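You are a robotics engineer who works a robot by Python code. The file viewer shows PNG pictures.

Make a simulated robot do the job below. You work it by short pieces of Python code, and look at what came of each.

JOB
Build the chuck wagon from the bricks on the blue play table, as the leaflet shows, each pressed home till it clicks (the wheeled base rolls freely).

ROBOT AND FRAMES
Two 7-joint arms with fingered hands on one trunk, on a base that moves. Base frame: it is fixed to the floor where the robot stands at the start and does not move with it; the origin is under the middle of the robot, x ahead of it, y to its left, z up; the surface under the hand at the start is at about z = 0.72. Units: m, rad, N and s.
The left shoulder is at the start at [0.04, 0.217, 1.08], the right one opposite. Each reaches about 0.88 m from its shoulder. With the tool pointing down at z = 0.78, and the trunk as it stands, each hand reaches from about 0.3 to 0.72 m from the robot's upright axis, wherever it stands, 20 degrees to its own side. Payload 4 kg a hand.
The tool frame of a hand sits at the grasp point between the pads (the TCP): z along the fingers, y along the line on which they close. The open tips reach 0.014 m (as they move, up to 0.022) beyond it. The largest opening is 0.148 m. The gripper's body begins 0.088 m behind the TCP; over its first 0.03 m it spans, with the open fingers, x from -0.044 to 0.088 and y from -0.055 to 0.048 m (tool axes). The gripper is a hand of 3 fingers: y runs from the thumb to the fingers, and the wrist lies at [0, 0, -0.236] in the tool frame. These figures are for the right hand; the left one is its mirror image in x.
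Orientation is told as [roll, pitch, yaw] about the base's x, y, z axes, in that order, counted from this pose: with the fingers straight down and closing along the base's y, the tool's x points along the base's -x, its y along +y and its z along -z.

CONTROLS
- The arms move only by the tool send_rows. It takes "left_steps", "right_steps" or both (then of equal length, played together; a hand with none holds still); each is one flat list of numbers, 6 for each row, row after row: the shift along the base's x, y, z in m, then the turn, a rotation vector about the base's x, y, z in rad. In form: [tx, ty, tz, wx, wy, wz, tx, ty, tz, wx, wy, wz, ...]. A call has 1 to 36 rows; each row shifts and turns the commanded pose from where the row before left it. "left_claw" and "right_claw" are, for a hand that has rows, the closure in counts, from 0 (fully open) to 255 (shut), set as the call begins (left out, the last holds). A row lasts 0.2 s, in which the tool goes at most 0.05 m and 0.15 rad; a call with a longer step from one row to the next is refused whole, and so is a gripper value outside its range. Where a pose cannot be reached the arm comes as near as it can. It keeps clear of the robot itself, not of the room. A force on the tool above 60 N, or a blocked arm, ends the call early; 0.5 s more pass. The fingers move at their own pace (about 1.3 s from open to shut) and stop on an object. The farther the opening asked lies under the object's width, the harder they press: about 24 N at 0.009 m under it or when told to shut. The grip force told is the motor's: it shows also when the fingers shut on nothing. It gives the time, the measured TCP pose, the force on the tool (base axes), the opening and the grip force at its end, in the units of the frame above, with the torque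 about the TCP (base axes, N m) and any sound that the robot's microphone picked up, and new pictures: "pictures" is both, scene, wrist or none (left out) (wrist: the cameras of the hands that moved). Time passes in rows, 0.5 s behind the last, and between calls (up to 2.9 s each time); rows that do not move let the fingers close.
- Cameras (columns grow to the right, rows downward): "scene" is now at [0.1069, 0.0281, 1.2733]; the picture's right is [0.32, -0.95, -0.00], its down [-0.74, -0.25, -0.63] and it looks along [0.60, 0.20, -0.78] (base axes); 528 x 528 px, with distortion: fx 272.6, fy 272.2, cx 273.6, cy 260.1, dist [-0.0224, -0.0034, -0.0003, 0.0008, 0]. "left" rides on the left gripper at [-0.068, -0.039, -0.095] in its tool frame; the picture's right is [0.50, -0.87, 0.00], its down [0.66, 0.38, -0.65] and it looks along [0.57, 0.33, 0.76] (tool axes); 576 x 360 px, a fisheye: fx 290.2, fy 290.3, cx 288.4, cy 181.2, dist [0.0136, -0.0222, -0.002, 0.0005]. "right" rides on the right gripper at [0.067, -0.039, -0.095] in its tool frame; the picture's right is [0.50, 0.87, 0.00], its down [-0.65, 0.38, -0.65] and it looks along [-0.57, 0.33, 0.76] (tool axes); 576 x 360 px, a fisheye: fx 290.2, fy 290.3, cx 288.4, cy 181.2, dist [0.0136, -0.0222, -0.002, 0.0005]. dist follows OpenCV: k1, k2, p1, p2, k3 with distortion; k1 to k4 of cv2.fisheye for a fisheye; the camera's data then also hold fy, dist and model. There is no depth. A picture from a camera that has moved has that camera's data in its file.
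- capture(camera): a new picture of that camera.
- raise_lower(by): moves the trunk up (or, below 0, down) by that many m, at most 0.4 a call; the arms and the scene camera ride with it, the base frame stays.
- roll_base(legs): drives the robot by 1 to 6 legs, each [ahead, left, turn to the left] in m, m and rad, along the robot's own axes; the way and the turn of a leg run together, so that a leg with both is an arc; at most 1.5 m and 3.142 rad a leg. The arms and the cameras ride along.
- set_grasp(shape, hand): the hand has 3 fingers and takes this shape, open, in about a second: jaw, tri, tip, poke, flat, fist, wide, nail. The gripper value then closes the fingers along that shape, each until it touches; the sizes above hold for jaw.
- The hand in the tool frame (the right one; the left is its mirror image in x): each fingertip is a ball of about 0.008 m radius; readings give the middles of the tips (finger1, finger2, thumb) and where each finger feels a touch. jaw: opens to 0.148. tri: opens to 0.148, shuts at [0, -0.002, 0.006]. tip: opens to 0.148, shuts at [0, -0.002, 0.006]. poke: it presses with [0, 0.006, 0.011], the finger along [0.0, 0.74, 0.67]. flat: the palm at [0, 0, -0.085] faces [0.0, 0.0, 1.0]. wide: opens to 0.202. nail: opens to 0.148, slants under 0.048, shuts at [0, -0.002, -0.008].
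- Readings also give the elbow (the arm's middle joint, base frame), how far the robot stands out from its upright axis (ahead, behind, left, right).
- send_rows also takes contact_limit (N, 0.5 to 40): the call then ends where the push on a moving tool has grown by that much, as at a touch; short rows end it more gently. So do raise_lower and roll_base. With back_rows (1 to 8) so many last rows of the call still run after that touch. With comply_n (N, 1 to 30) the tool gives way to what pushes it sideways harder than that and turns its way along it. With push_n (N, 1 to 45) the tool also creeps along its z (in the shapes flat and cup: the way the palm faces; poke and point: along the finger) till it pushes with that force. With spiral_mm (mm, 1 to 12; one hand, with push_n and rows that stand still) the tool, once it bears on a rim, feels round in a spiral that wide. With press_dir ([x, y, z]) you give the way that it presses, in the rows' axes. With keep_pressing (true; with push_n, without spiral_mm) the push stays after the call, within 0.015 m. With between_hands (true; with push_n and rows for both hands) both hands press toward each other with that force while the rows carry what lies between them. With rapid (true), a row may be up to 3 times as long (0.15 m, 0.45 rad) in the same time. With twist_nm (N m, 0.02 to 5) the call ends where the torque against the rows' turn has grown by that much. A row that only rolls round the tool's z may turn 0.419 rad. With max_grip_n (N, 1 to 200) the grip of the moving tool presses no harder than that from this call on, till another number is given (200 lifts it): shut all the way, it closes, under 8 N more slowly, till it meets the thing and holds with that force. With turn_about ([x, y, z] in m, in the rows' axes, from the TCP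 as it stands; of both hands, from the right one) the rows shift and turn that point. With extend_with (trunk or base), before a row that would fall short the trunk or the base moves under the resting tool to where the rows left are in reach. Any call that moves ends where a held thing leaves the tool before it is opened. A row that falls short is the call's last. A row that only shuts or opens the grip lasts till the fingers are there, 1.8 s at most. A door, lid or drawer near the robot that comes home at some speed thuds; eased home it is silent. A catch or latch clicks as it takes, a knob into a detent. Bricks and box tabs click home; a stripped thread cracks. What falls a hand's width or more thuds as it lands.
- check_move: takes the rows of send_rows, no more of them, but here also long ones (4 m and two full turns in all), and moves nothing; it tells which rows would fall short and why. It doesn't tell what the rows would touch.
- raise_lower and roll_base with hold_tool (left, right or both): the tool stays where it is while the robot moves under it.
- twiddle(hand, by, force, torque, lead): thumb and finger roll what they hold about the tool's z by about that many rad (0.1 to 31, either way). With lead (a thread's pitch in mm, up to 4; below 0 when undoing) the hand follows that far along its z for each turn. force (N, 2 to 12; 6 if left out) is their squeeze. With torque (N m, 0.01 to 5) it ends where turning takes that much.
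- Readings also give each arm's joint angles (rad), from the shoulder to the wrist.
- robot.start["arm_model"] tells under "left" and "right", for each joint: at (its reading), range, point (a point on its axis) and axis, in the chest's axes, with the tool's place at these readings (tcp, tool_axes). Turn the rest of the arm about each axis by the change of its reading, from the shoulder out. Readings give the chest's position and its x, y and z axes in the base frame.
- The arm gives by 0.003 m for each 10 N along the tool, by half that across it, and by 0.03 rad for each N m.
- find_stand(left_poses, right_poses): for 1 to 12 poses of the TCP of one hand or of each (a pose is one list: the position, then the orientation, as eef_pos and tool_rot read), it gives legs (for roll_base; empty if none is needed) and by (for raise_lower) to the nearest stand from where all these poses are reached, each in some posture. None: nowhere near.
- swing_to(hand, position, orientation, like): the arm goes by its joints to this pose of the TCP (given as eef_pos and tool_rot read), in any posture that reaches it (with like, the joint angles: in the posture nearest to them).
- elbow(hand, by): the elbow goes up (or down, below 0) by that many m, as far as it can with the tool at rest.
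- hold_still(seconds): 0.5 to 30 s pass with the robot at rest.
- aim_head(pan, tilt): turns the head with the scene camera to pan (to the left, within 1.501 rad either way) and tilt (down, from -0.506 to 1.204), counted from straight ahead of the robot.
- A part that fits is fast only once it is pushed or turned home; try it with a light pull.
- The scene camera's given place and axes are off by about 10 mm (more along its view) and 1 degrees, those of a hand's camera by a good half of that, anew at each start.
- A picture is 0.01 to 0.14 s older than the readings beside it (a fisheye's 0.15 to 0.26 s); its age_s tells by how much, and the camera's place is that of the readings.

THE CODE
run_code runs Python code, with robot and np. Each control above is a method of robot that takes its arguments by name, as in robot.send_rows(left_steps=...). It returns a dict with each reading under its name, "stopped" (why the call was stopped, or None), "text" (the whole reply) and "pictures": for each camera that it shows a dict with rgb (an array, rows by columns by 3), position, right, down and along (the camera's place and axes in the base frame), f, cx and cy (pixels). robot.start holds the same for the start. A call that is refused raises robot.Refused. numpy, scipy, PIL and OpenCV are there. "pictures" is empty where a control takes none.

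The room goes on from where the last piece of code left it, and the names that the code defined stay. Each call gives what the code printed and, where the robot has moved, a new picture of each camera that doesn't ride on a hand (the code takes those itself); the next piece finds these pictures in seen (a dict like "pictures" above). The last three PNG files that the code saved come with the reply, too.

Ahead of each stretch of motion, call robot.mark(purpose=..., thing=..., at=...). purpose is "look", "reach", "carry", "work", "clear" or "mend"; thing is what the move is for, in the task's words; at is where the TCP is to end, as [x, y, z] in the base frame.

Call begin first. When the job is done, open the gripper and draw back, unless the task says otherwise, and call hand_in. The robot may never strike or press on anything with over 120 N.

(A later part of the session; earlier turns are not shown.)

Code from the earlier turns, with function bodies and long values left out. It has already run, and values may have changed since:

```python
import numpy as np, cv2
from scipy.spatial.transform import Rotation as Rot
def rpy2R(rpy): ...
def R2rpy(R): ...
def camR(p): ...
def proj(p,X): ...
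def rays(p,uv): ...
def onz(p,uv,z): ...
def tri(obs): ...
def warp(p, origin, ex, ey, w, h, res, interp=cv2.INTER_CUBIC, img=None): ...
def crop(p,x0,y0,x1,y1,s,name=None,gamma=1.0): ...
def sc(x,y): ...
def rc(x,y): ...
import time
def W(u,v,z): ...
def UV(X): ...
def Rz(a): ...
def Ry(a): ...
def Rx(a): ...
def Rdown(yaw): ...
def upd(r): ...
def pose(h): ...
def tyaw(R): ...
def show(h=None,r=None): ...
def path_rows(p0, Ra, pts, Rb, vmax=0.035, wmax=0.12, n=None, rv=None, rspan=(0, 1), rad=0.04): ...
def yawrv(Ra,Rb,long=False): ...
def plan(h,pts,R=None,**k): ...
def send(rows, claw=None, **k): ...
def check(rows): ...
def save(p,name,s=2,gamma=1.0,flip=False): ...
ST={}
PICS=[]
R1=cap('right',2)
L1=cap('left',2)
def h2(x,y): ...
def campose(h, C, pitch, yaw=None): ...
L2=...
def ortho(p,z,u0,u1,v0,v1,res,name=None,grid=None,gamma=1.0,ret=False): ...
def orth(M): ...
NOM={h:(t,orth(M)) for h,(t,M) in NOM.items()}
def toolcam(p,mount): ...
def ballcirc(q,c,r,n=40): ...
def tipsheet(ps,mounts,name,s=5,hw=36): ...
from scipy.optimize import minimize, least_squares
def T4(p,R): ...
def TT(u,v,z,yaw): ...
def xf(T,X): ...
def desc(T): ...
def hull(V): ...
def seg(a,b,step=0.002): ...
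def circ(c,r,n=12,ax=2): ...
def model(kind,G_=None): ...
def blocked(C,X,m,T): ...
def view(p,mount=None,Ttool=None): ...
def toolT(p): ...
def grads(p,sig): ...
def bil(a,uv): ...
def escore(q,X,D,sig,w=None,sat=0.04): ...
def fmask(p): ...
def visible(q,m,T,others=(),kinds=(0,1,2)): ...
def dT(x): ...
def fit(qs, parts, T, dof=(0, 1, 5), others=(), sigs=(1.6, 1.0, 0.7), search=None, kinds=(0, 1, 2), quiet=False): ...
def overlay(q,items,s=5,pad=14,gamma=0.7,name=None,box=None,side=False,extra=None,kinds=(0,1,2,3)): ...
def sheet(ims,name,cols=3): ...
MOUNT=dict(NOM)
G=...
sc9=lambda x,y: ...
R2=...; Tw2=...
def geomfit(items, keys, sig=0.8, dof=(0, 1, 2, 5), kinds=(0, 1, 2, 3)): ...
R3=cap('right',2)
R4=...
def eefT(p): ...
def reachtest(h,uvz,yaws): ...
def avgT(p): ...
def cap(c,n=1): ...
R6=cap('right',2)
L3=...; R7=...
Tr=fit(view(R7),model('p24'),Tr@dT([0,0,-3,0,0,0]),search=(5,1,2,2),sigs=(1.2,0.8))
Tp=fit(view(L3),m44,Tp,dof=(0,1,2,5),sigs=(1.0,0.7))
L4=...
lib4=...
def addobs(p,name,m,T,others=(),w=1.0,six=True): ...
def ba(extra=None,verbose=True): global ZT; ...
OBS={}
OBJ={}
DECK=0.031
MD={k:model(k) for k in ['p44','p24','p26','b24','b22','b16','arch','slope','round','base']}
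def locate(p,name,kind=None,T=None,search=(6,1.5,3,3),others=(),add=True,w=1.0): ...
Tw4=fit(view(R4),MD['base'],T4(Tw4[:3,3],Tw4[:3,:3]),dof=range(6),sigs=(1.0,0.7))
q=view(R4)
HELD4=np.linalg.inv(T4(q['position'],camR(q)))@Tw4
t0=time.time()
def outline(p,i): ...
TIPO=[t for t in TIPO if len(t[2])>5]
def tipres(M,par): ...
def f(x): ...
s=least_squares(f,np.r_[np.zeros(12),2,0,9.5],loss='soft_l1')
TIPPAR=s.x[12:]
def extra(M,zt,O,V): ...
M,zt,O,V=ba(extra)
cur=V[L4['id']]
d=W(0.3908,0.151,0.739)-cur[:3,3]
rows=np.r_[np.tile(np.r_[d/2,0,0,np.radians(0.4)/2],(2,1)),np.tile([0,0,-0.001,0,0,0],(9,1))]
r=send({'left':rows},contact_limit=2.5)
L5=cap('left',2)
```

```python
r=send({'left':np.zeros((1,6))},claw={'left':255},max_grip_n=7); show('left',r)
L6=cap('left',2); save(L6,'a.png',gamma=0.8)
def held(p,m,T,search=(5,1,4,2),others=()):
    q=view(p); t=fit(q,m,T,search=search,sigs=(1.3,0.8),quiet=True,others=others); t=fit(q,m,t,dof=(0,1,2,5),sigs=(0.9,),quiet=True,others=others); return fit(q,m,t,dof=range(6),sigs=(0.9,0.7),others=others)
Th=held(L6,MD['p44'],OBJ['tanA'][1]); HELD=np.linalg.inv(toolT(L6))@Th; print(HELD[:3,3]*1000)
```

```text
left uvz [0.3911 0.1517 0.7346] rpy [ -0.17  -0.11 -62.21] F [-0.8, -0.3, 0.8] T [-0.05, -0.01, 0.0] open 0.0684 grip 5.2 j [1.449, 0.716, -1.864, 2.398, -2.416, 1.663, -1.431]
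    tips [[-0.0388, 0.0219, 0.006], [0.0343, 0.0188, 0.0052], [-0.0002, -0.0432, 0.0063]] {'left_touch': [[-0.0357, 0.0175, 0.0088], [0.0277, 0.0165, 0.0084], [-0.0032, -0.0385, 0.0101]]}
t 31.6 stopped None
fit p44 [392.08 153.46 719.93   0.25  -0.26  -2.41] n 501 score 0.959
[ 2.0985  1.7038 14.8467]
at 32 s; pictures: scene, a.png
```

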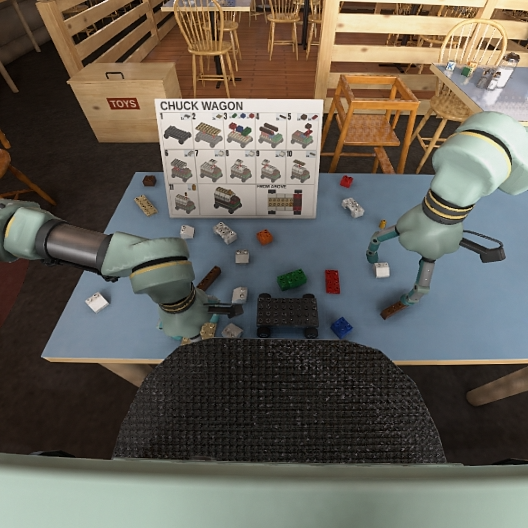

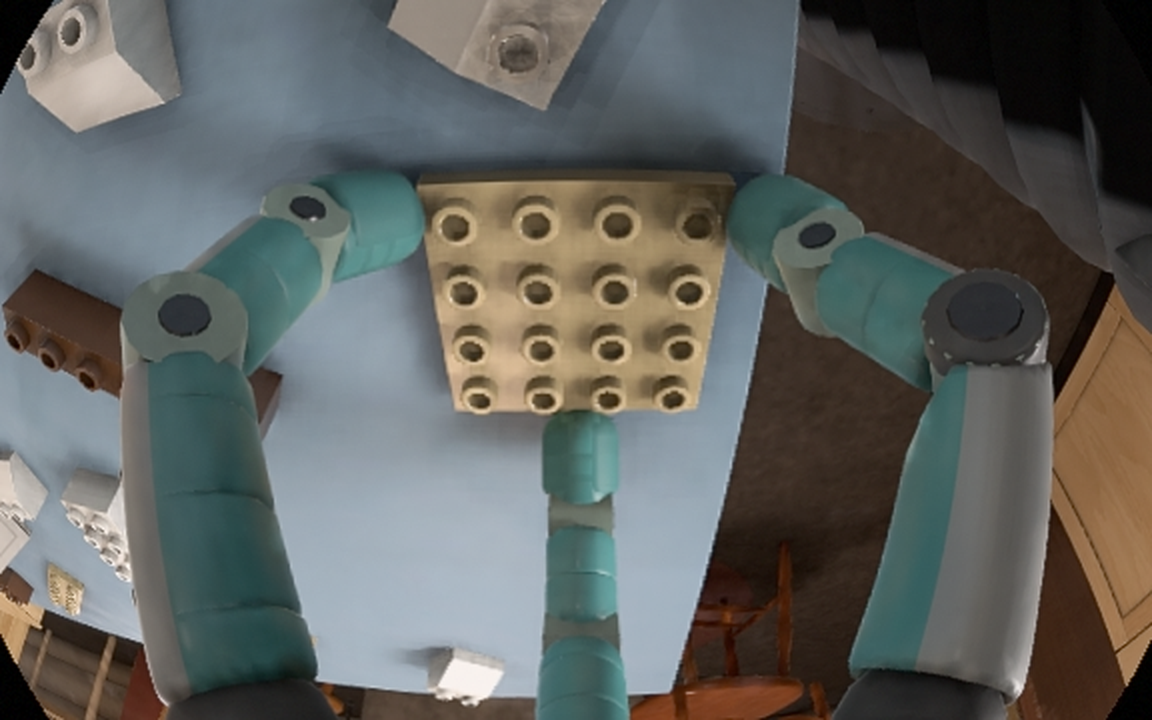

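```python
lib5=r'''
def WT(x,y,z,yaw=0): return T4(np.array([(x-4)*0.016,(y-2)*0.016,z]),Rz(yaw))   # x,y: the part's middle in studs
def goalfor(Tw,A,Tnow,sym):
    c=[Tw@A@T4([0,0,0],Rz(a)) for a in np.arange(0,360,sym)]
    return min(c,key=lambda t:Rot.from_matrix(t[:3,:3]@Tnow[:3,:3].T).magnitude())
def flat(T):
    d=desc(T); return TT(d[0]*1e-3,d[1]*1e-3,d[2]*1e-3,d[5])
def fitwagon(p,others=(),search=(4,1,2,1),dof=(0,1,2,5),T=None):
    q=view(p); t=fit(q,ASM,TW if T is None else T,search=search,sigs=(1.3,0.9),others=others,quiet=True)
    return fit(q,ASM,t,dof=dof,sigs=(0.9,0.7),others=others)
def measure(h,m,A,sym,n=2,name='a.png',search=(4,1,2,1),hsearch=(2,1,2,2),box=None):
    global TW,HELD,LAST
    p=cap(h,n); Tt=toolT(p); asm=[(mm,TW@B) for mm,B in ASM]
    Th=held(p,m,Tt@HELD,search=hsearch); HELD=np.linalg.inv(Tt)@Th
    TW=fitwagon(p,others=[(m,Th)],search=search)
    Tg=goalfor(TW,A,Th,sym); E=np.linalg.inv(TW)@Th; Eg=np.linalg.inv(TW)@Tg
    rv=np.degrees(Rot.from_matrix(E[:3,:3]@Eg[:3,:3].T).as_rotvec())
    print('off from seat (wagon axes) mm',((E[:3,3]-Eg[:3,3])*1000).round(2),'deg',rv.round(2),'held',(HELD[:3,3]*1000).round(2))
    if name: overlay(view(p),[(m,Th)]+[(mm,TW@B) for mm,B in ASM],s=None,name=name,box=box)
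    LAST=dict(p=p,Tt=Tt,Th=Th,Tg=Tg); return LAST
def correction(dz,tilt=False):
    # tool step that brings the held part dz over its seat
    Th,Tg,Tt=LAST['Th'],LAST['Tg'],LAST['Tt']
    rv=Rot.from_matrix(Tg[:3,:3]@Th[:3,:3].T).as_rotvec()
    if not tilt: rv[:2]=0
    R=Rot.from_rotvec(rv).as_matrix(); pn=Tg[:3,3]+[0,0,dz]+R@(Tt[:3,3]-Th[:3,3])
    return np.r_[pn-Tt[:3,3],rv]
def steps(d,n): return np.tile(np.asarray(d,float)/n,(n,1))
def down(mm,per=1.0): 
    n=int(np.ceil(abs(mm)/per)); return steps([0,0,-mm*1e-3,0,0,0],n)
def heard(r): 
    for l in r['text'].split('\n'):
        if not any(l.startswith(k) for k in ('left_','right_','t:','trunk','robot x','stands','chest','head pan','left joints','right joints')): print('   >>',l)
'''
open('lib5.py','w').write(lib5); exec(lib5)
TW=OBJ['wagon'][1]; ASM=[(MD['base'],np.eye(4))]
A=WT(2,2,0); Tg=goalfor(TW,A,Th,90); Tt=toolT(L6); HELD=np.linalg.inv(Tt)@flat(Th)
Tn=T4([0,0,0.014],np.eye(3))@Tg@np.linalg.inv(HELD); p0=Tt[:3,3]
rows={'left':path_rows(p0,Tt[:3,:3],[p0+[0,0,0.055],np.r_[Tn[:2,3],p0[2]+0.055],Tn[:3,3]],Tn[:3,:3],vmax=0.022,rad=0.02)}
if check(rows):
    robot.mark(purpose='carry',thing='first tan 4x4 plate',at=(Tn[:3,3]-[0,0,0.014]).tolist())
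    r=send(rows); show('left',r); heard(r)
    measure('left',MD['p44'],A,90); save(LAST['p'],'b.png',gamma=0.8)
```

```text
{'left': 'every row is in reach'}
STOPPED stopped in row 4 (left hand): the held thing left the tool; the commanded pose is now the measured one
left uvz [0.3911 0.1511 0.7577] rpy [ -0.23  -0.06 -61.98] F [-0.3, -0.4, -0.6] T [0.01, -0.01, -0.01] open 0.0403 grip 0.2 j [1.497, 0.724, -1.833, 2.424, -2.358, 1.688, -1.436]
    tips [[-0.0246, 0.0152, 0.0056], [0.0232, 0.013, 0.0059], [0.0, -0.0291, 0.0055]] {}
t 32.9 stopped stopped in row 4 (left hand): the held thing left the tool; the commanded pose is now the measured one
   >> stopped in row 4 (left hand): the held thing left the tool; the commanded pose is now the measured one
fit p44 [386.99 154.27 742.02   4.6    7.61   0.45] n 376 score 0.231
fit base [436.27 -29.66 750.96   0.     0.   -91.82] n 0 score -0.000
off from seat (wagon axes) mm [-150.27  -55.11   -8.94] deg [-7.7   4.44  1.97] held [ 4.95 -1.81 15.02]
at 33 s; pictures: scene, a.png, b.png
```

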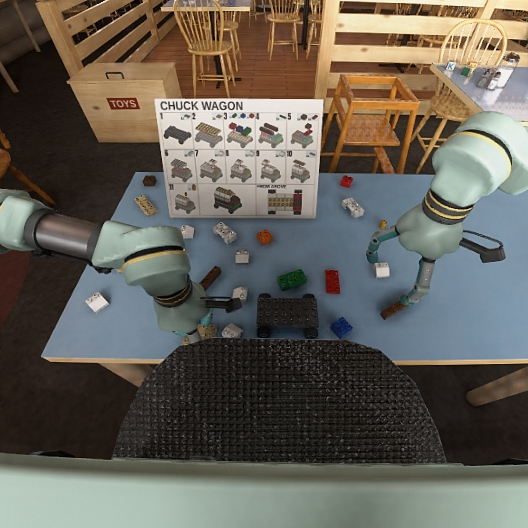

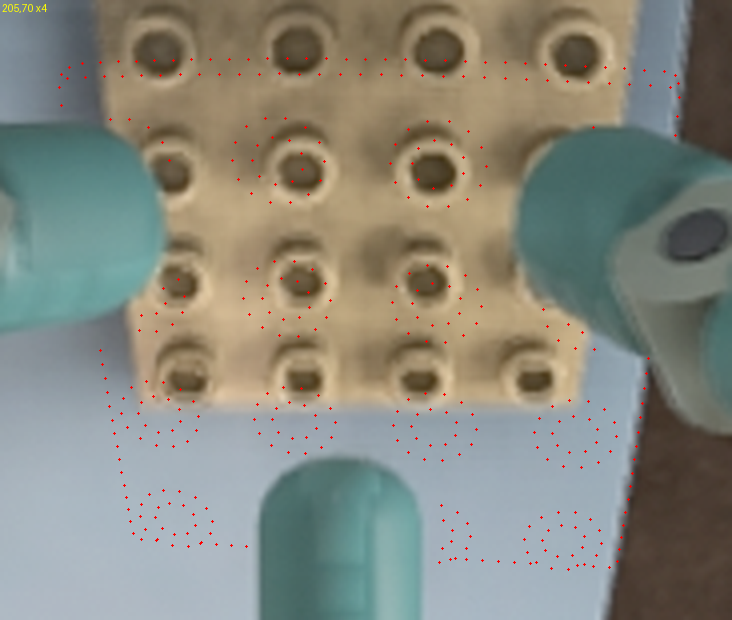

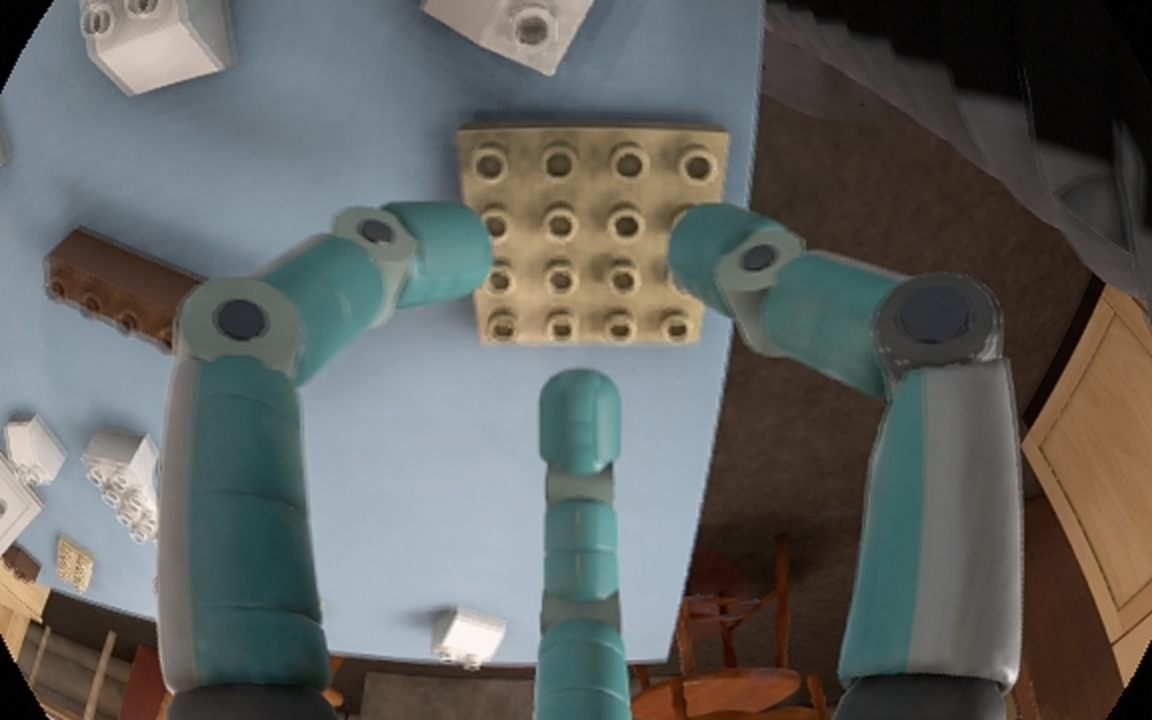

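```python
TW=OBJ['wagon'][1]; L7=LAST['p']
for hp in [0.004,0.0048,0.0056,0.0064,0.0072]:
    g=dict(G); g['hp']=hp; m=model('p44',g); s=[]
    for p in [L4,L5,L6]:
        t=fit(view(p),m,OBJ['tanA'][1]@dT([0,0,5-hp*1000,0,0,0]),dof=(0,1,2,5),sigs=(1.2,0.7),quiet=True)
        k=(np.abs(m['X'][:,2])<1e-5)&visible(view(p),m,t); s.append((round(escore(view(p),xf(t,m['X'][k]),m['D'][k]@t[:3,:3].T,0.7)/k.sum(),2),desc(t)[2]))
    print(hp,np.array(s).tolist())
Tp=locate(L7,'tanA',add=False)
c=onz(view(L7),[h2(533,30)],ZT+0.0235); print(UV(c))
crop(L5,200,75,290,135,11,'a.png')
```

```text
0.004 [[0.3, 720.22], [0.2, 721.29], [0.26, 721.14]]
0.0048 [[0.39, 719.42], [0.38, 720.53], [0.43, 720.33]]
0.0056 [[0.44, 718.58], [0.47, 719.65], [0.52, 719.48]]
0.0064 [[0.42, 717.72], [0.43, 718.79], [0.48, 718.59]]
0.0072 [[0.35, 716.89], [0.27, 717.98], [0.33, 717.76]]
23 tanA [387.13 150.66 717.68   0.     0.    -2.27] 
[[0.3969 0.0923 0.7432]]
at 33 s; pictures: a.png
```

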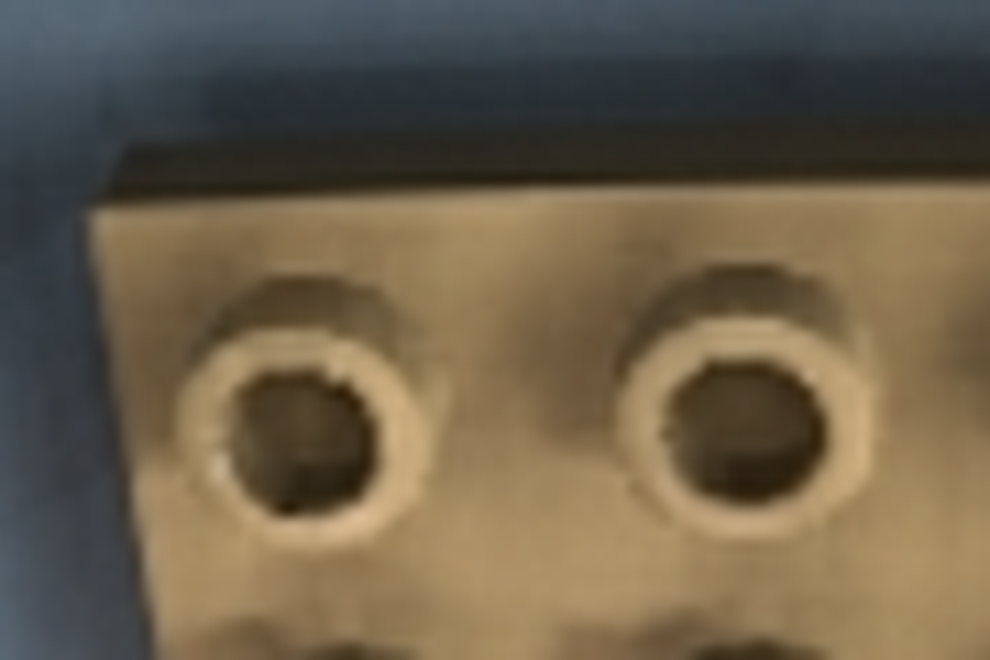

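```python
G['hp']=0.0062; G['hs']=0.0042
MD={k:model(k) for k in MD}; ASM=[(MD['base'],np.eye(4))]
for n in OBJ: OBJ[n]=(MD[OBJ[n][0]['kind']],OBJ[n][1])
L8=cap('left',2); Tp=locate(L8,'tanA',add=False)
d=desc(Tp); Tt=toolT(L8)
tl=xf(Tp,[-0.003,-0.003,0]); tl[2]=0.7375
yaw=d[5]-45
rows=path_rows(Tt[:3,3],Tt[:3,:3],[np.r_[tl[:2],0.755],tl],Rdown(yaw),n=7,rad=0.004,rspan=(0,0.5))
rows=np.r_[np.zeros((1,6)),rows]
robot.mark(purpose='mend',thing='first tan 4x4 plate',at=[tl[0],tl[1],0.734])
r=send({'left':rows},claw={'left':84}); show('left',r)
L9=cap('left',2); Tp=locate(L9,'tanA',add=False); print(desc(toolT(L9))); save(L9,'a.png',gamma=0.8)
```

```text
24 tanA [388.14 150.15 720.17   0.     0.    -2.07] 
left uvz [0.3832 0.1476 0.7367] rpy [  0.    -0.23 -47.09] F [-0.2, 0.1, 0.0] T [0.01, -0.04, 0.0] open 0.0978 grip 0.2 j [1.408, 0.709, -1.815, 2.424, -2.454, 1.728, -1.168]
    tips [[-0.0481, 0.0282, 0.0055], [0.0499, 0.0292, 0.0056], [-0.0002, -0.0571, 0.006]] {}
t 36.9 stopped None
25 tanA [386.79 150.78 717.29   0.     0.    -2.25] 
[ 383.82  146.79  736.49 -180.      0.21  132.87]
at 37 s; pictures: scene, a.png
```

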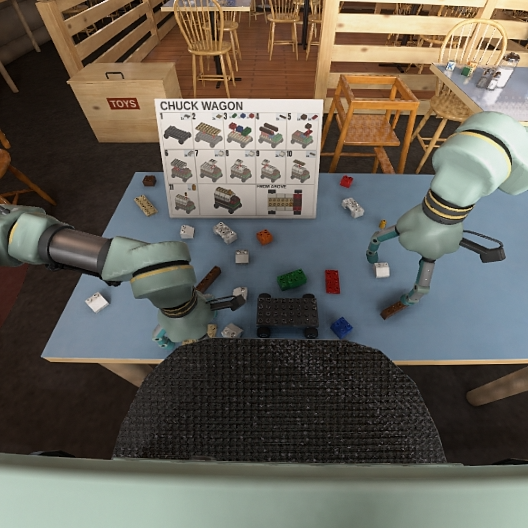

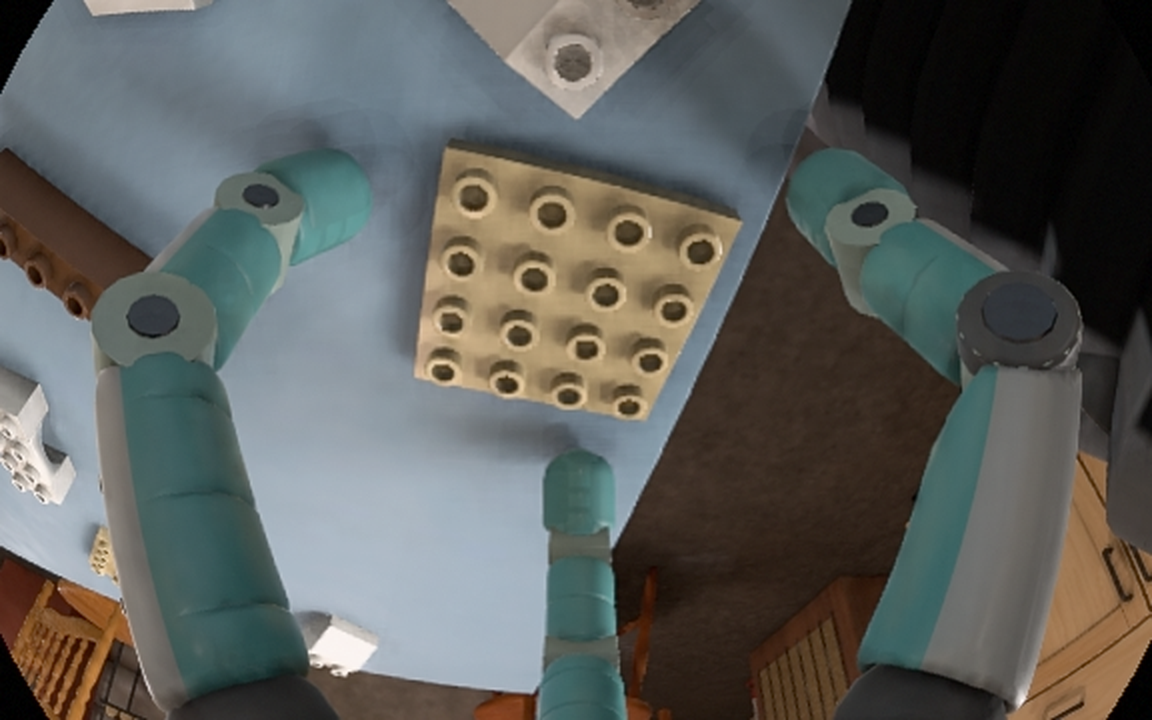

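```python
r=send({'left':np.zeros((4,6))},push_n=4); show('left',r); heard(r)
r=send({'left':np.zeros((1,6))},claw={'left':255},max_grip_n=5,push_n=4); show('left',r); heard(r)
L10=cap('left',2); Th=held(L10,MD['p44'],Tp); HELD=np.linalg.inv(toolT(L10))@Th; print(HELD[:3,3]*1000)
robot.mark(purpose='carry',thing='first tan 4x4 plate',at=W(0.44,-0.002,0.766).tolist())
r=send({'left':np.array([[0,0,z,0,0,0] for z in (0.001,0.003,0.004)])}); show('left',r); heard(r)
L11=cap('left',2); save(L11,'a.png',gamma=0.8)
Th=held(L11,MD['p44'],toolT(L11)@HELD); print((np.linalg.inv(toolT(L11))@Th)[:3,3]*1000)
```

```text
left uvz [0.3833 0.1472 0.7348] rpy [  0.29  -0.29 -47.14] F [-0.1, -1.2, 6.2] T [0.23, 0.1, -0.02] open 0.0988 grip 0.0 j [1.403, 0.705, -1.822, 2.423, -2.47, 1.728, -1.162]
    tips [[-0.0481, 0.0282, 0.0055], [0.0499, 0.0292, 0.0056], [-0.0002, -0.0571, 0.006]] {'left_touch': [[-0.0521, 0.029, 0.0144], [0.053, 0.0275, 0.0152], None]}
t 38.4 stopped None
left uvz [0.3834 0.1477 0.7349] rpy [  0.11  -0.06 -47.09] F [0.7, 0.8, 4.4] T [0.02, 0.06, 0.01] open 0.0556 grip 5.3 j [1.403, 0.707, -1.82, 2.421, -2.463, 1.724, -1.168]
    tips [[-0.0014, -0.0001, 0.0027], [0.0314, 0.019, 0.0056], [0.0004, -0.0503, 0.0054]] {'left_touch': [[0.0031, -0.0017, 0.0078], [0.028, 0.0149, 0.0094], [0.0032, -0.0446, 0.0094]]}
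t 44.0 stopped None
fit p44 [380.26 144.11 719.45   0.66  -0.6  -13.4 ] n 396 score 0.576
[ 0.8752 -4.697  15.0331]
left uvz [0.3831 0.1457 0.7419] rpy [  0.    -0.17 -47.09] F [-0.2, -0.4, 0.8] T [0.02, 0.04, -0.02] open 0.0418 grip 5.3 j [1.417, 0.709, -1.81, 2.429, -2.443, 1.733, -1.168]
    tips [[0.005, -0.0035, 0.0028], [0.0235, 0.0141, 0.0043], [0.0, -0.0415, 0.0066]] {'left_touch': [[0.0071, -0.0029, 0.0123], [0.0193, 0.0109, 0.0108], [-0.0003, -0.0395, 0.0108]]}
t 45.4 stopped None
fit p44 [379.83 137.89 724.01   1.6   -1.24 -12.13] n 380 score 0.216
[-3.129  -7.5908 17.0948]
at 45 s; pictures: scene, a.png
```

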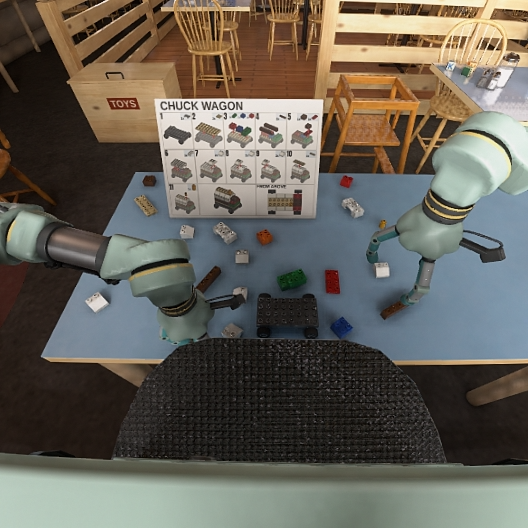

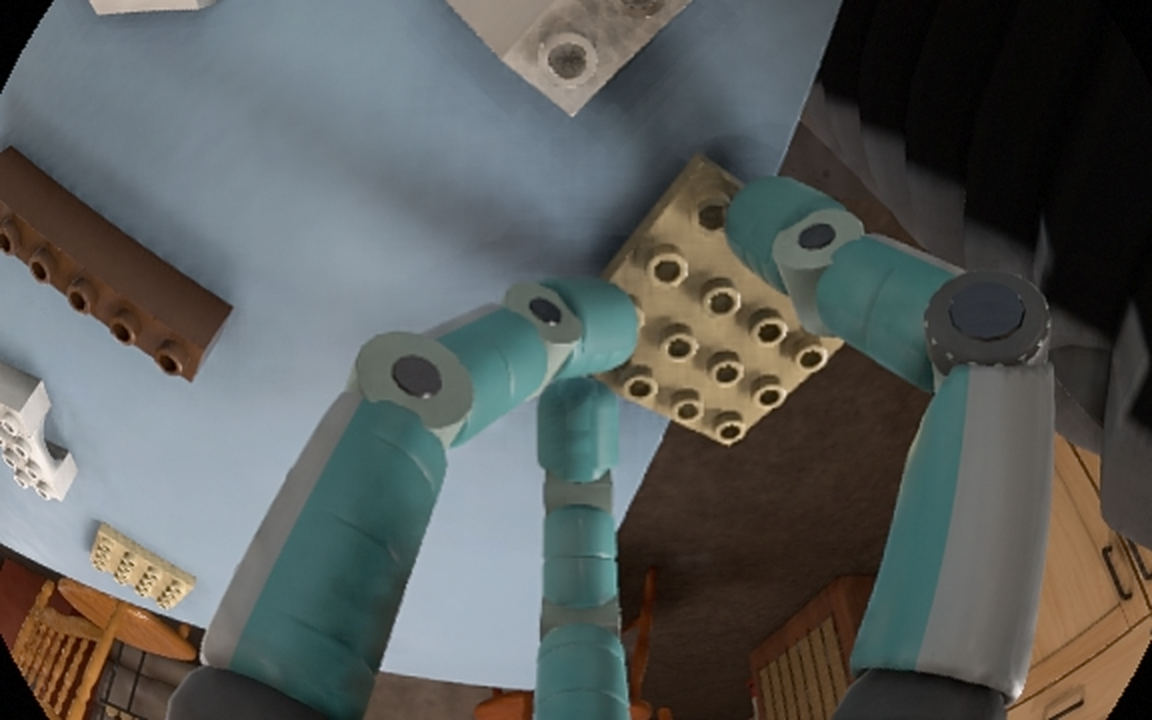

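```python
L12=cap('left',3); q=view(L12)
pix=np.array([h2(667,268),h2(721,299),h2(769,328),h2(811,355),h2(680,345),h2(726,370),h2(769,395),h2(640,385),h2(687,408),h2(730,429),h2(712,214)])
X=onz(q,pix,ZT+0.0104); print(UV(X)*1000)
gr=np.array([[0,1],[1,1],[2,1],[3,1],[1,2],[2,2],[3,2],[1,3],[2,3],[3,3],[0,0]],float)
Xm=np.c_[(gr[:,0]-1.5)*0.016,-(gr[:,1]-1.5)*0.016,np.full(len(gr),0.0104)]
best=None
for a in range(0,360,45):
    T0=TT(0.37,0.14,0.72,a); s=least_squares(lambda x:(proj(q,xf(T0@dT(x),Xm))-pix).ravel(),np.zeros(6))
    t=T0@dT(s.x)
    if t[2,2]>0.8 and (best is None or s.cost<best[0]): best=(s.cost,t)
print(best[0],desc(best[1])); Tp=fit(q,MD['p44'],best[1],dof=range(6),sigs=(1.0,0.7))
print('corners',UV(xf(Tp,[[.032,.032,0],[-.032,.032,0],[-.032,-.032,0],[.032,-.032,0]]))*1000)
e=UV(onz(q,[h2(838,5),h2(800,125),h2(660,445),h2(622,520)],ZT)); print('edge',e*1000)
Tt=toolT(L12); print('tips',UV(xf(Tt,ST['left_fingertips']))*1000,'touch',UV(xf(Tt,ST['left_touch']))*1000)
print('touch in plate',xf(np.linalg.inv(Tp)@Tt,ST['left_touch'])*1000)
overlay(q,[(MD['p44'],Tp)],s=5,name='a.png',side=True); save(L10,'b.png',gamma=0.8)
```

```text
[[366.2671 133.0597 730.0951]
 [351.5102 137.9317 730.0951]
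 [336.6115 142.9737 730.0951]
 [321.5477 148.2849 730.0951]
 [356.3087 153.0248 730.0951]
 [341.9372 158.102  730.0951]
 [326.5611 163.8978 730.0951]
 [361.9093 167.8381 730.0951]
 [347.0466 173.2132 730.0951]
 [331.8829 178.6699 730.0951]
 [361.1755 118.1156 730.0951]]
1.0283705100212692 [345.8  149.28 718.18  -0.26  -0.08 160.77]
fit p44 [345.89 149.55 719.34  -0.26  -0.04 160.71] n 340 score 1.093
corners [[305.1199 129.9199 719.2192]
 [365.528  108.7808 719.1726]
 [386.6672 169.1881 719.4623]
 [326.2591 190.3273 719.509 ]]
edge [[347.4419  68.4157 719.6951]
 [345.727   96.4307 719.6951]
 [344.3392 200.4843 719.6951]
 [344.1105 243.7592 719.6951]]
tips [[377.2577 146.6742 738.2785]
 [377.564  172.2027 736.7085]
 [352.8305 117.1366 734.4999]] touch [[376.2915 148.5948 728.7707]
 [378.0944 166.9296 730.2243]
 [354.5104 118.2664 730.3009]]
touch in plate [[-29.0019  -9.1777   9.4096]
 [-24.6465 -27.0854  10.779 ]
 [-18.4595  26.6356  11.0943]]
at 45 s; pictures: a.png, b.png
```

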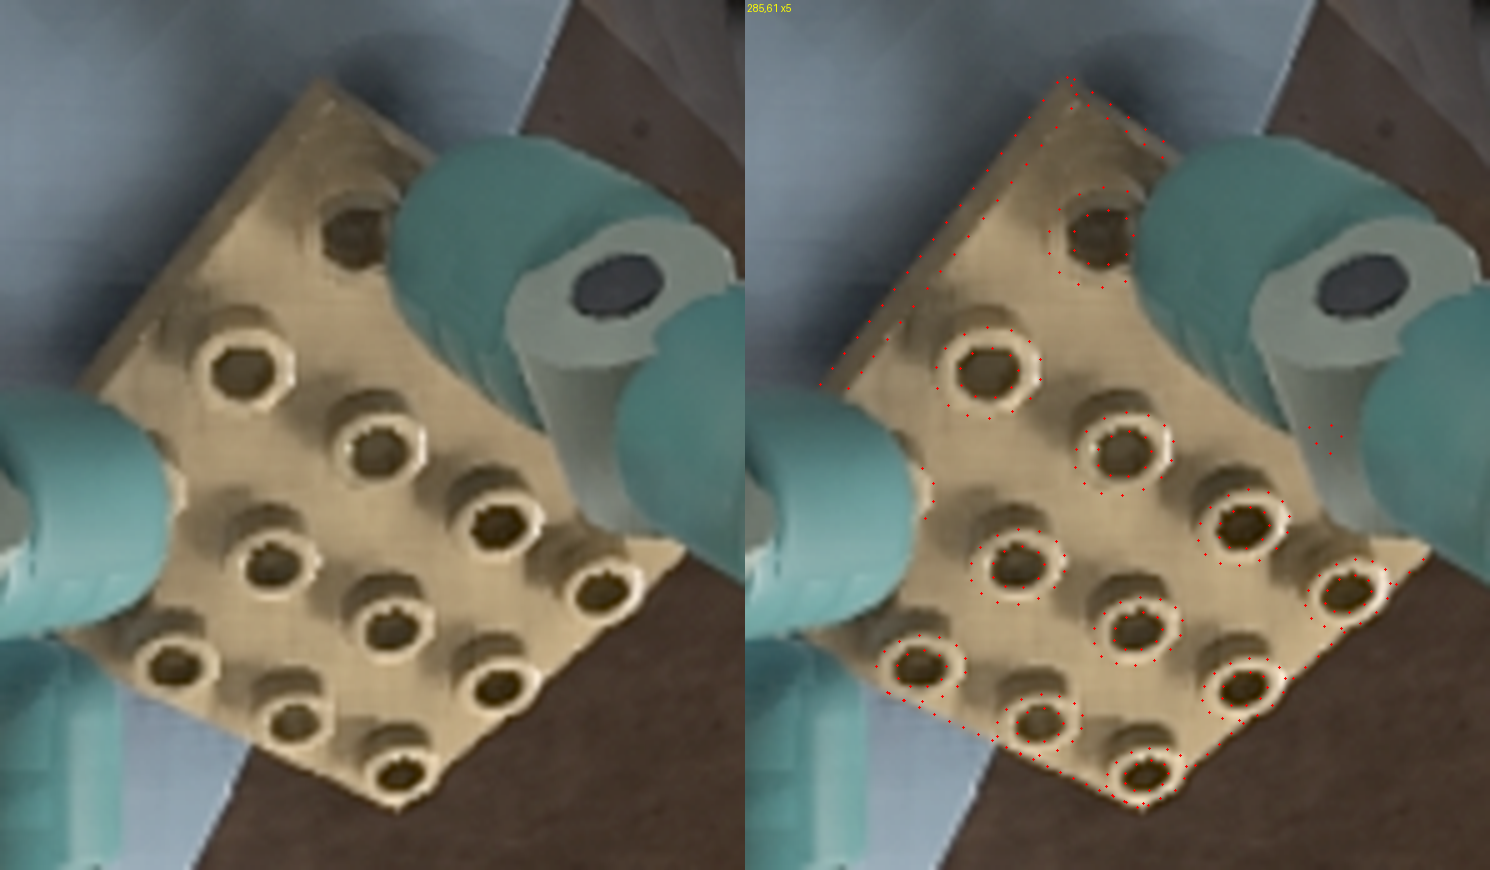

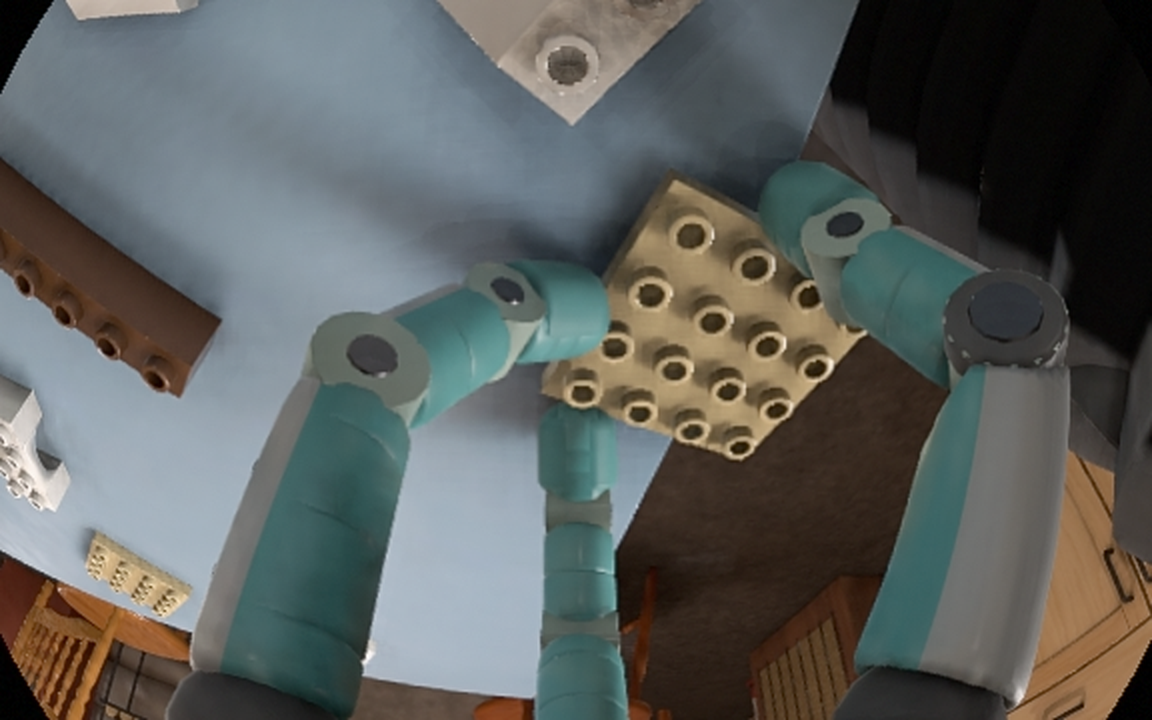

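```python
robot.mark(purpose='mend',thing='first tan 4x4 plate',at=(toolT(L12)[:3,3]+W(0.062,0.062,-0.002)).tolist())
r=send({'left':down(1.6,0.8)}); show('left',r); heard(r)
r=send({'left':np.array([np.r_[W(s,s*0.7,0),0,0,0] for s in (0.001,0.002,0.003,0.003,0.003)])}); show('left',r); heard(r)
L13=cap('left',2); save(L13,'a.png',gamma=0.8)
Tp=held(L13,MD['p44'],toolT(L13)@np.linalg.inv(toolT(L12))@Tp,search=(8,1,9,3))
```

```text
left uvz [0.3833 0.1477 0.7421] rpy [  0.    -0.17 -47.09] F [0.4, -0.3, 4.6] T [-0.08, 0.07, 0.09] open 0.0395 grip 5.3 j [1.417, 0.712, -1.81, 2.429, -2.442, 1.731, -1.169]
    tips [[0.0056, -0.0033, 0.0027], [0.0207, 0.0128, 0.0036], [-0.0001, -0.0393, 0.0051]] {'left_touch': [None, [0.0189, 0.0095, 0.012], [0.0002, -0.0414, 0.0118]]}
t 46.5 stopped None
left uvz [0.3944 0.1548 0.7417] rpy [ -0.4   -0.11 -47.26] F [-1.7, -1.7, 5.8] T [-0.15, 0.13, 0.02] open 0.0391 grip 4.7 j [1.426, 0.74, -1.806, 2.391, -2.41, 1.703, -1.229]
    tips [[0.0071, -0.0042, 0.0008], [0.019, 0.0122, 0.005], [-0.0003, -0.0405, 0.0056]] {'left_touch': [None, [0.0176, 0.0088, 0.0114], [-0.0007, -0.0403, 0.012]]}
t 47.9 stopped None
fit p44 [357.77 156.84 719.38  -0.11  -0.09 157.05] n 319 score 1.045
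at 48 s; pictures: scene, a.png
```

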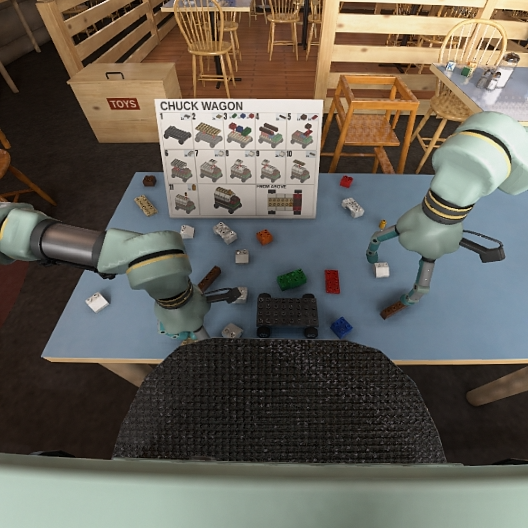

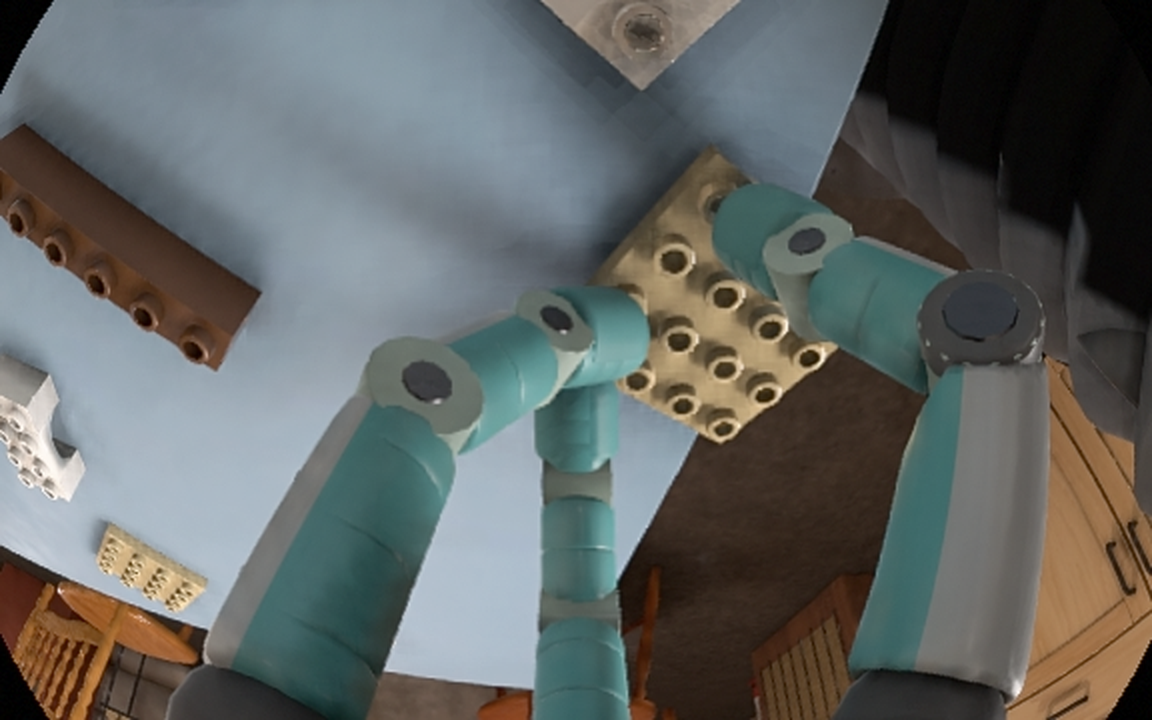

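```python
p0,Ra=pose('left')
rows=path_rows(p0,Ra,[p0+W(0.06,0.085,0)],Ra,vmax=0.009)
robot.mark(purpose='mend',thing='first tan 4x4 plate',at=(p0+W(0.06,0.085,0)).tolist())
r=send({'left':rows}); show('left',r); heard(r)
L14=cap('left',2); save(L14,'a.png',gamma=0.8)
Tp=held(L14,MD['p44'],toolT(L14)@np.linalg.inv(toolT(L13))@Tp,search=(8,1,9,3))
```

```text
left uvz [0.4539 0.2392 0.7416] rpy [ -0.34  -0.29 -47.09] F [-0.5, -1.8, 4.8] T [-0.16, 0.12, -0.01] open 0.0351 grip 4.8 j [1.489, 0.955, -1.826, 2.187, -2.269, 1.587, -1.599]
    tips [[0.0075, -0.0043, 0.0015], [0.0181, 0.0112, 0.0042], [0.0004, -0.0362, 0.0044]] {'left_touch': [None, [0.0175, 0.0104, 0.0119], [-0.0021, -0.0374, 0.0116]]}
t 51.0 stopped None
fit p44 [421.84 243.5  718.64  -0.13  -0.34 152.19] n 302 score 0.964
at 51 s; pictures: scene, a.png
```

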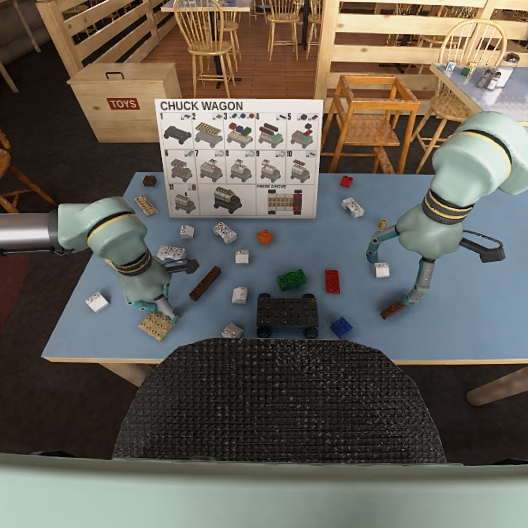

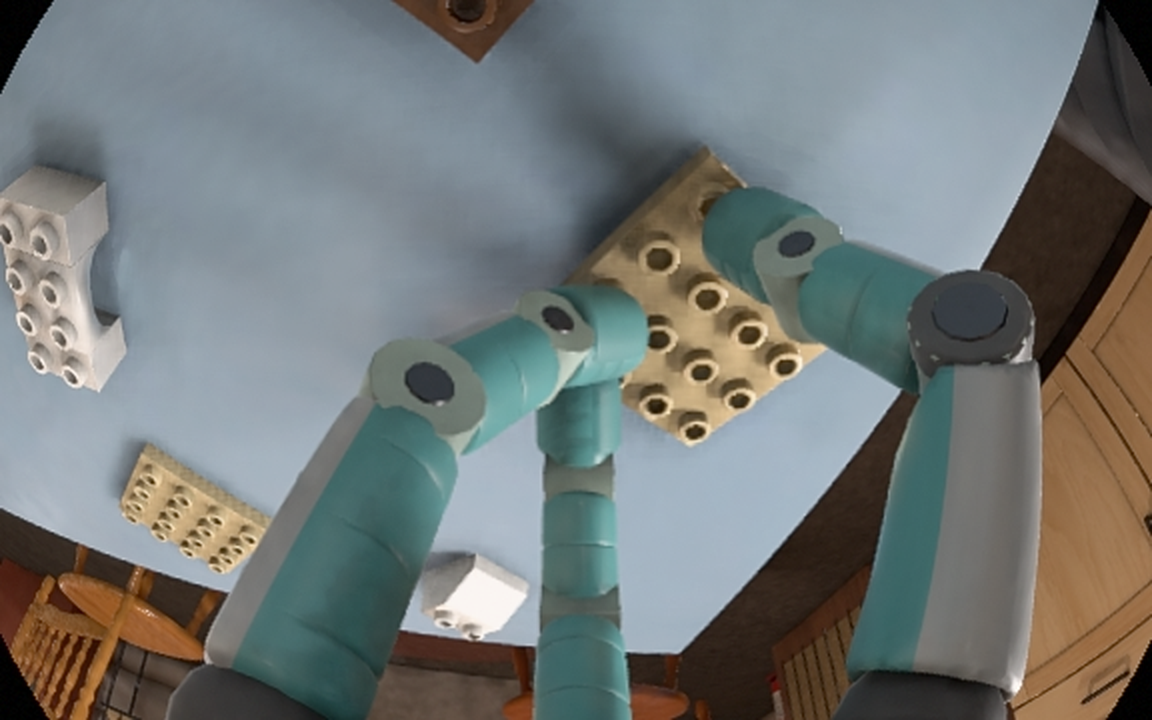

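```python
def claw(op): return int(round(255*(1-op/0.148)))
d=desc(Tp); ang=d[5]-90   # where the free finger points
Tt=toolT(L14); p0=Tt[:3,3]
tl=Tp[:3,3]+0.0205*W(np.cos(np.radians(ang)),np.sin(np.radians(ang)),0); tl[2]=0.755
robot.mark(purpose='mend',thing='first tan 4x4 plate',at=[tl[0],tl[1],0.735])
r=send({'left':np.array([[0,0,0.005,0,0,0],[0,0,0.01,0,0,0]])}); 
p0=p0+[0,0,0.015]
rows=path_rows(p0,Tt[:3,:3],[(p0+tl)/2+[0,0,0.006],tl],Rdown(ang-30),wmax=0.14)
r=send({'left':rows},claw={'left':claw(0.094)}); show('left',r)
L15=cap('left',2); Tp=locate(L15,'tanA2','p44',flat(Tp),search=(8,1,6,2)); print(desc(toolT(L15))); save(L15,'a.png',gamma=0.8)
```

```text
STOPPED stopped in row 2 (left hand): the held thing left the tool; the commanded pose is now the measured one
left uvz [0.4329 0.2637 0.7465] rpy [ 0.34  0.23 31.98] F [0.1, 0.0, -0.3] T [0.0, -0.03, 0.0] open 0.0922 grip 0.0 j [1.306, 1.059, -1.592, 2.262, -2.377, 1.766, -0.342]
    tips [[-0.0474, 0.0269, 0.0065], [0.0476, 0.0269, 0.0058], [-0.0002, -0.0548, 0.0057]] {}
t 55.1 stopped None
31 tanA2 [425.59 244.72 719.27   0.     0.   151.95] (np.float64(1.01), 547)
[ 433.22  262.81  746.07  179.67   -0.21 -147.98]
at 55 s; pictures: scene, a.png
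```

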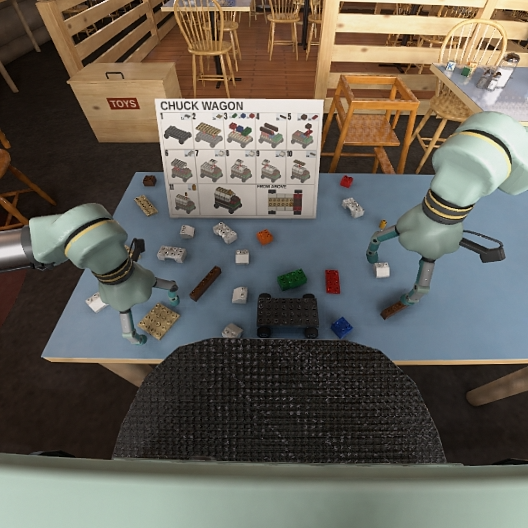

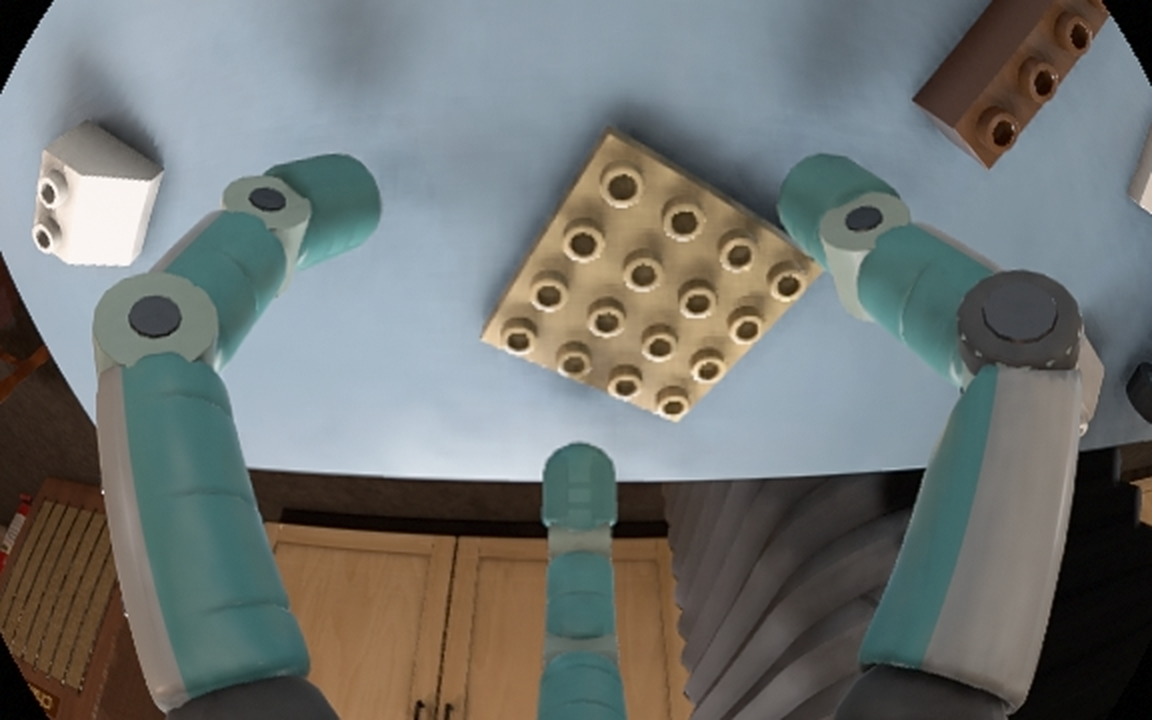

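```python
def dirv(a): return W(np.cos(np.radians(a)),np.sin(np.radians(a)),0)
def stepto(Tt,pos,yaw):
    return np.r_[np.asarray(pos)-Tt[:3,3],Rot.from_matrix(Rdown(yaw)@Tt[:3,:3].T).as_rotvec()]
ang=desc(Tp)[5]-90; tl=Tp[:3,3]+0.022*dirv(ang); tl[2]=0.738
rows=np.r_[steps(stepto(toolT(L15),tl,ang-30),2),down(6,0.75)]
r=send({'left':rows},contact_limit=2.5); show('left',r)
```

```text
STOPPED stopped in row 10 (left hand): the force on the tool changed by as much as was asked; the commanded pose now lies on the row's line, as far along as the tool got
left uvz [0.4348 0.2656 0.7359] rpy [ 0.17  0.   31.98] F [0.8, 0.0, 3.2] T [-0.03, 0.12, 0.02] open 0.0936 grip 0.0 j [1.279, 1.054, -1.599, 2.241, -2.4, 1.738, -0.339]
    tips [[-0.0485, 0.0268, 0.0058], [0.0476, 0.0269, 0.0058], [-0.0002, -0.0548, 0.0057]] {'left_touch': [None, [0.049, 0.0274, 0.0148], None]}
t 57.7 stopped stopped in row 10 (left hand): the force on the tool changed by as much as was asked; the commanded pose now lies on the row's line, as far along as the tool got
at 58 s; pictures: scene
```

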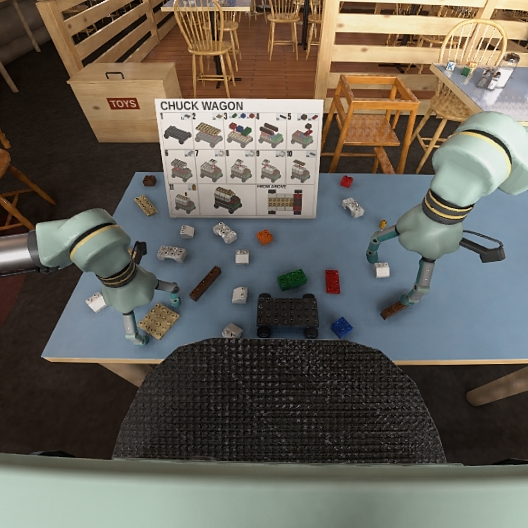

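```python
r=send({'left':down(-0.8)}); show('left',r)
r=send({'left':np.zeros((1,6))},claw={'left':claw(0.062)},max_grip_n=4); show('left',r); heard(r)
L16=cap('left',2); save(L16,'a.png',gamma=0.8)
Th=held(L16,MD['p44'],Tp); HELD=np.linalg.inv(toolT(L16))@Th; print(HELD[:3,3]*1000)
def touches(h,T):
    tt=ST.get(h+'_touch') or []
    for t,c in zip(tt,ST[h+'_fingertips']): print('   tip',(xf(np.linalg.inv(T),c)*1000).round(1),'touch',None if t is None else (xf(np.linalg.inv(T),t)*1000).round(1))
touches('left',HELD)
```

```text
left uvz [0.4348 0.2656 0.7362] rpy [ 0.23 -0.06 31.98] F [0.2, -0.1, 2.2] T [0.0, 0.1, 0.04] open 0.0939 grip 0.0 j [1.281, 1.054, -1.597, 2.239, -2.396, 1.738, -0.339]
    tips [[-0.0485, 0.0268, 0.0058], [0.0476, 0.0269, 0.0058], [-0.0002, -0.0548, 0.0057]] {'left_touch': [None, [0.0485, 0.0262, 0.0147], None]}
t 58.0 stopped None
left uvz [0.4349 0.2638 0.7363] rpy [ 0.17 -0.23 32.04] F [0.0, -0.5, 2.3] T [-0.05, 0.02, 0.02] open 0.0648 grip 3.7 j [1.279, 1.056, -1.595, 2.246, -2.398, 1.738, -0.337]
    tips [[-0.0296, 0.0174, 0.0053], [0.0368, 0.022, 0.0061], [-0.0004, -0.0408, 0.0063]] {'left_touch': [None, [0.0346, 0.0181, 0.0102], [0.0016, -0.0375, 0.0103]]}
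t 59.3 stopped None
fit p44 [424.8  245.7  718.83   0.06  -0.22 151.15] n 491 score 1.010
[18.3498 -9.0214 16.1055]
   tip [ -0.2 -54.7  11. ] touch None
   tip [36.1  1.1  9.9] touch [31.6  1.   5.8]
   tip [-36.8  -0.9  10. ] touch [-33.   -0.8   5.9]
at 59 s; pictures: scene, a.png
```

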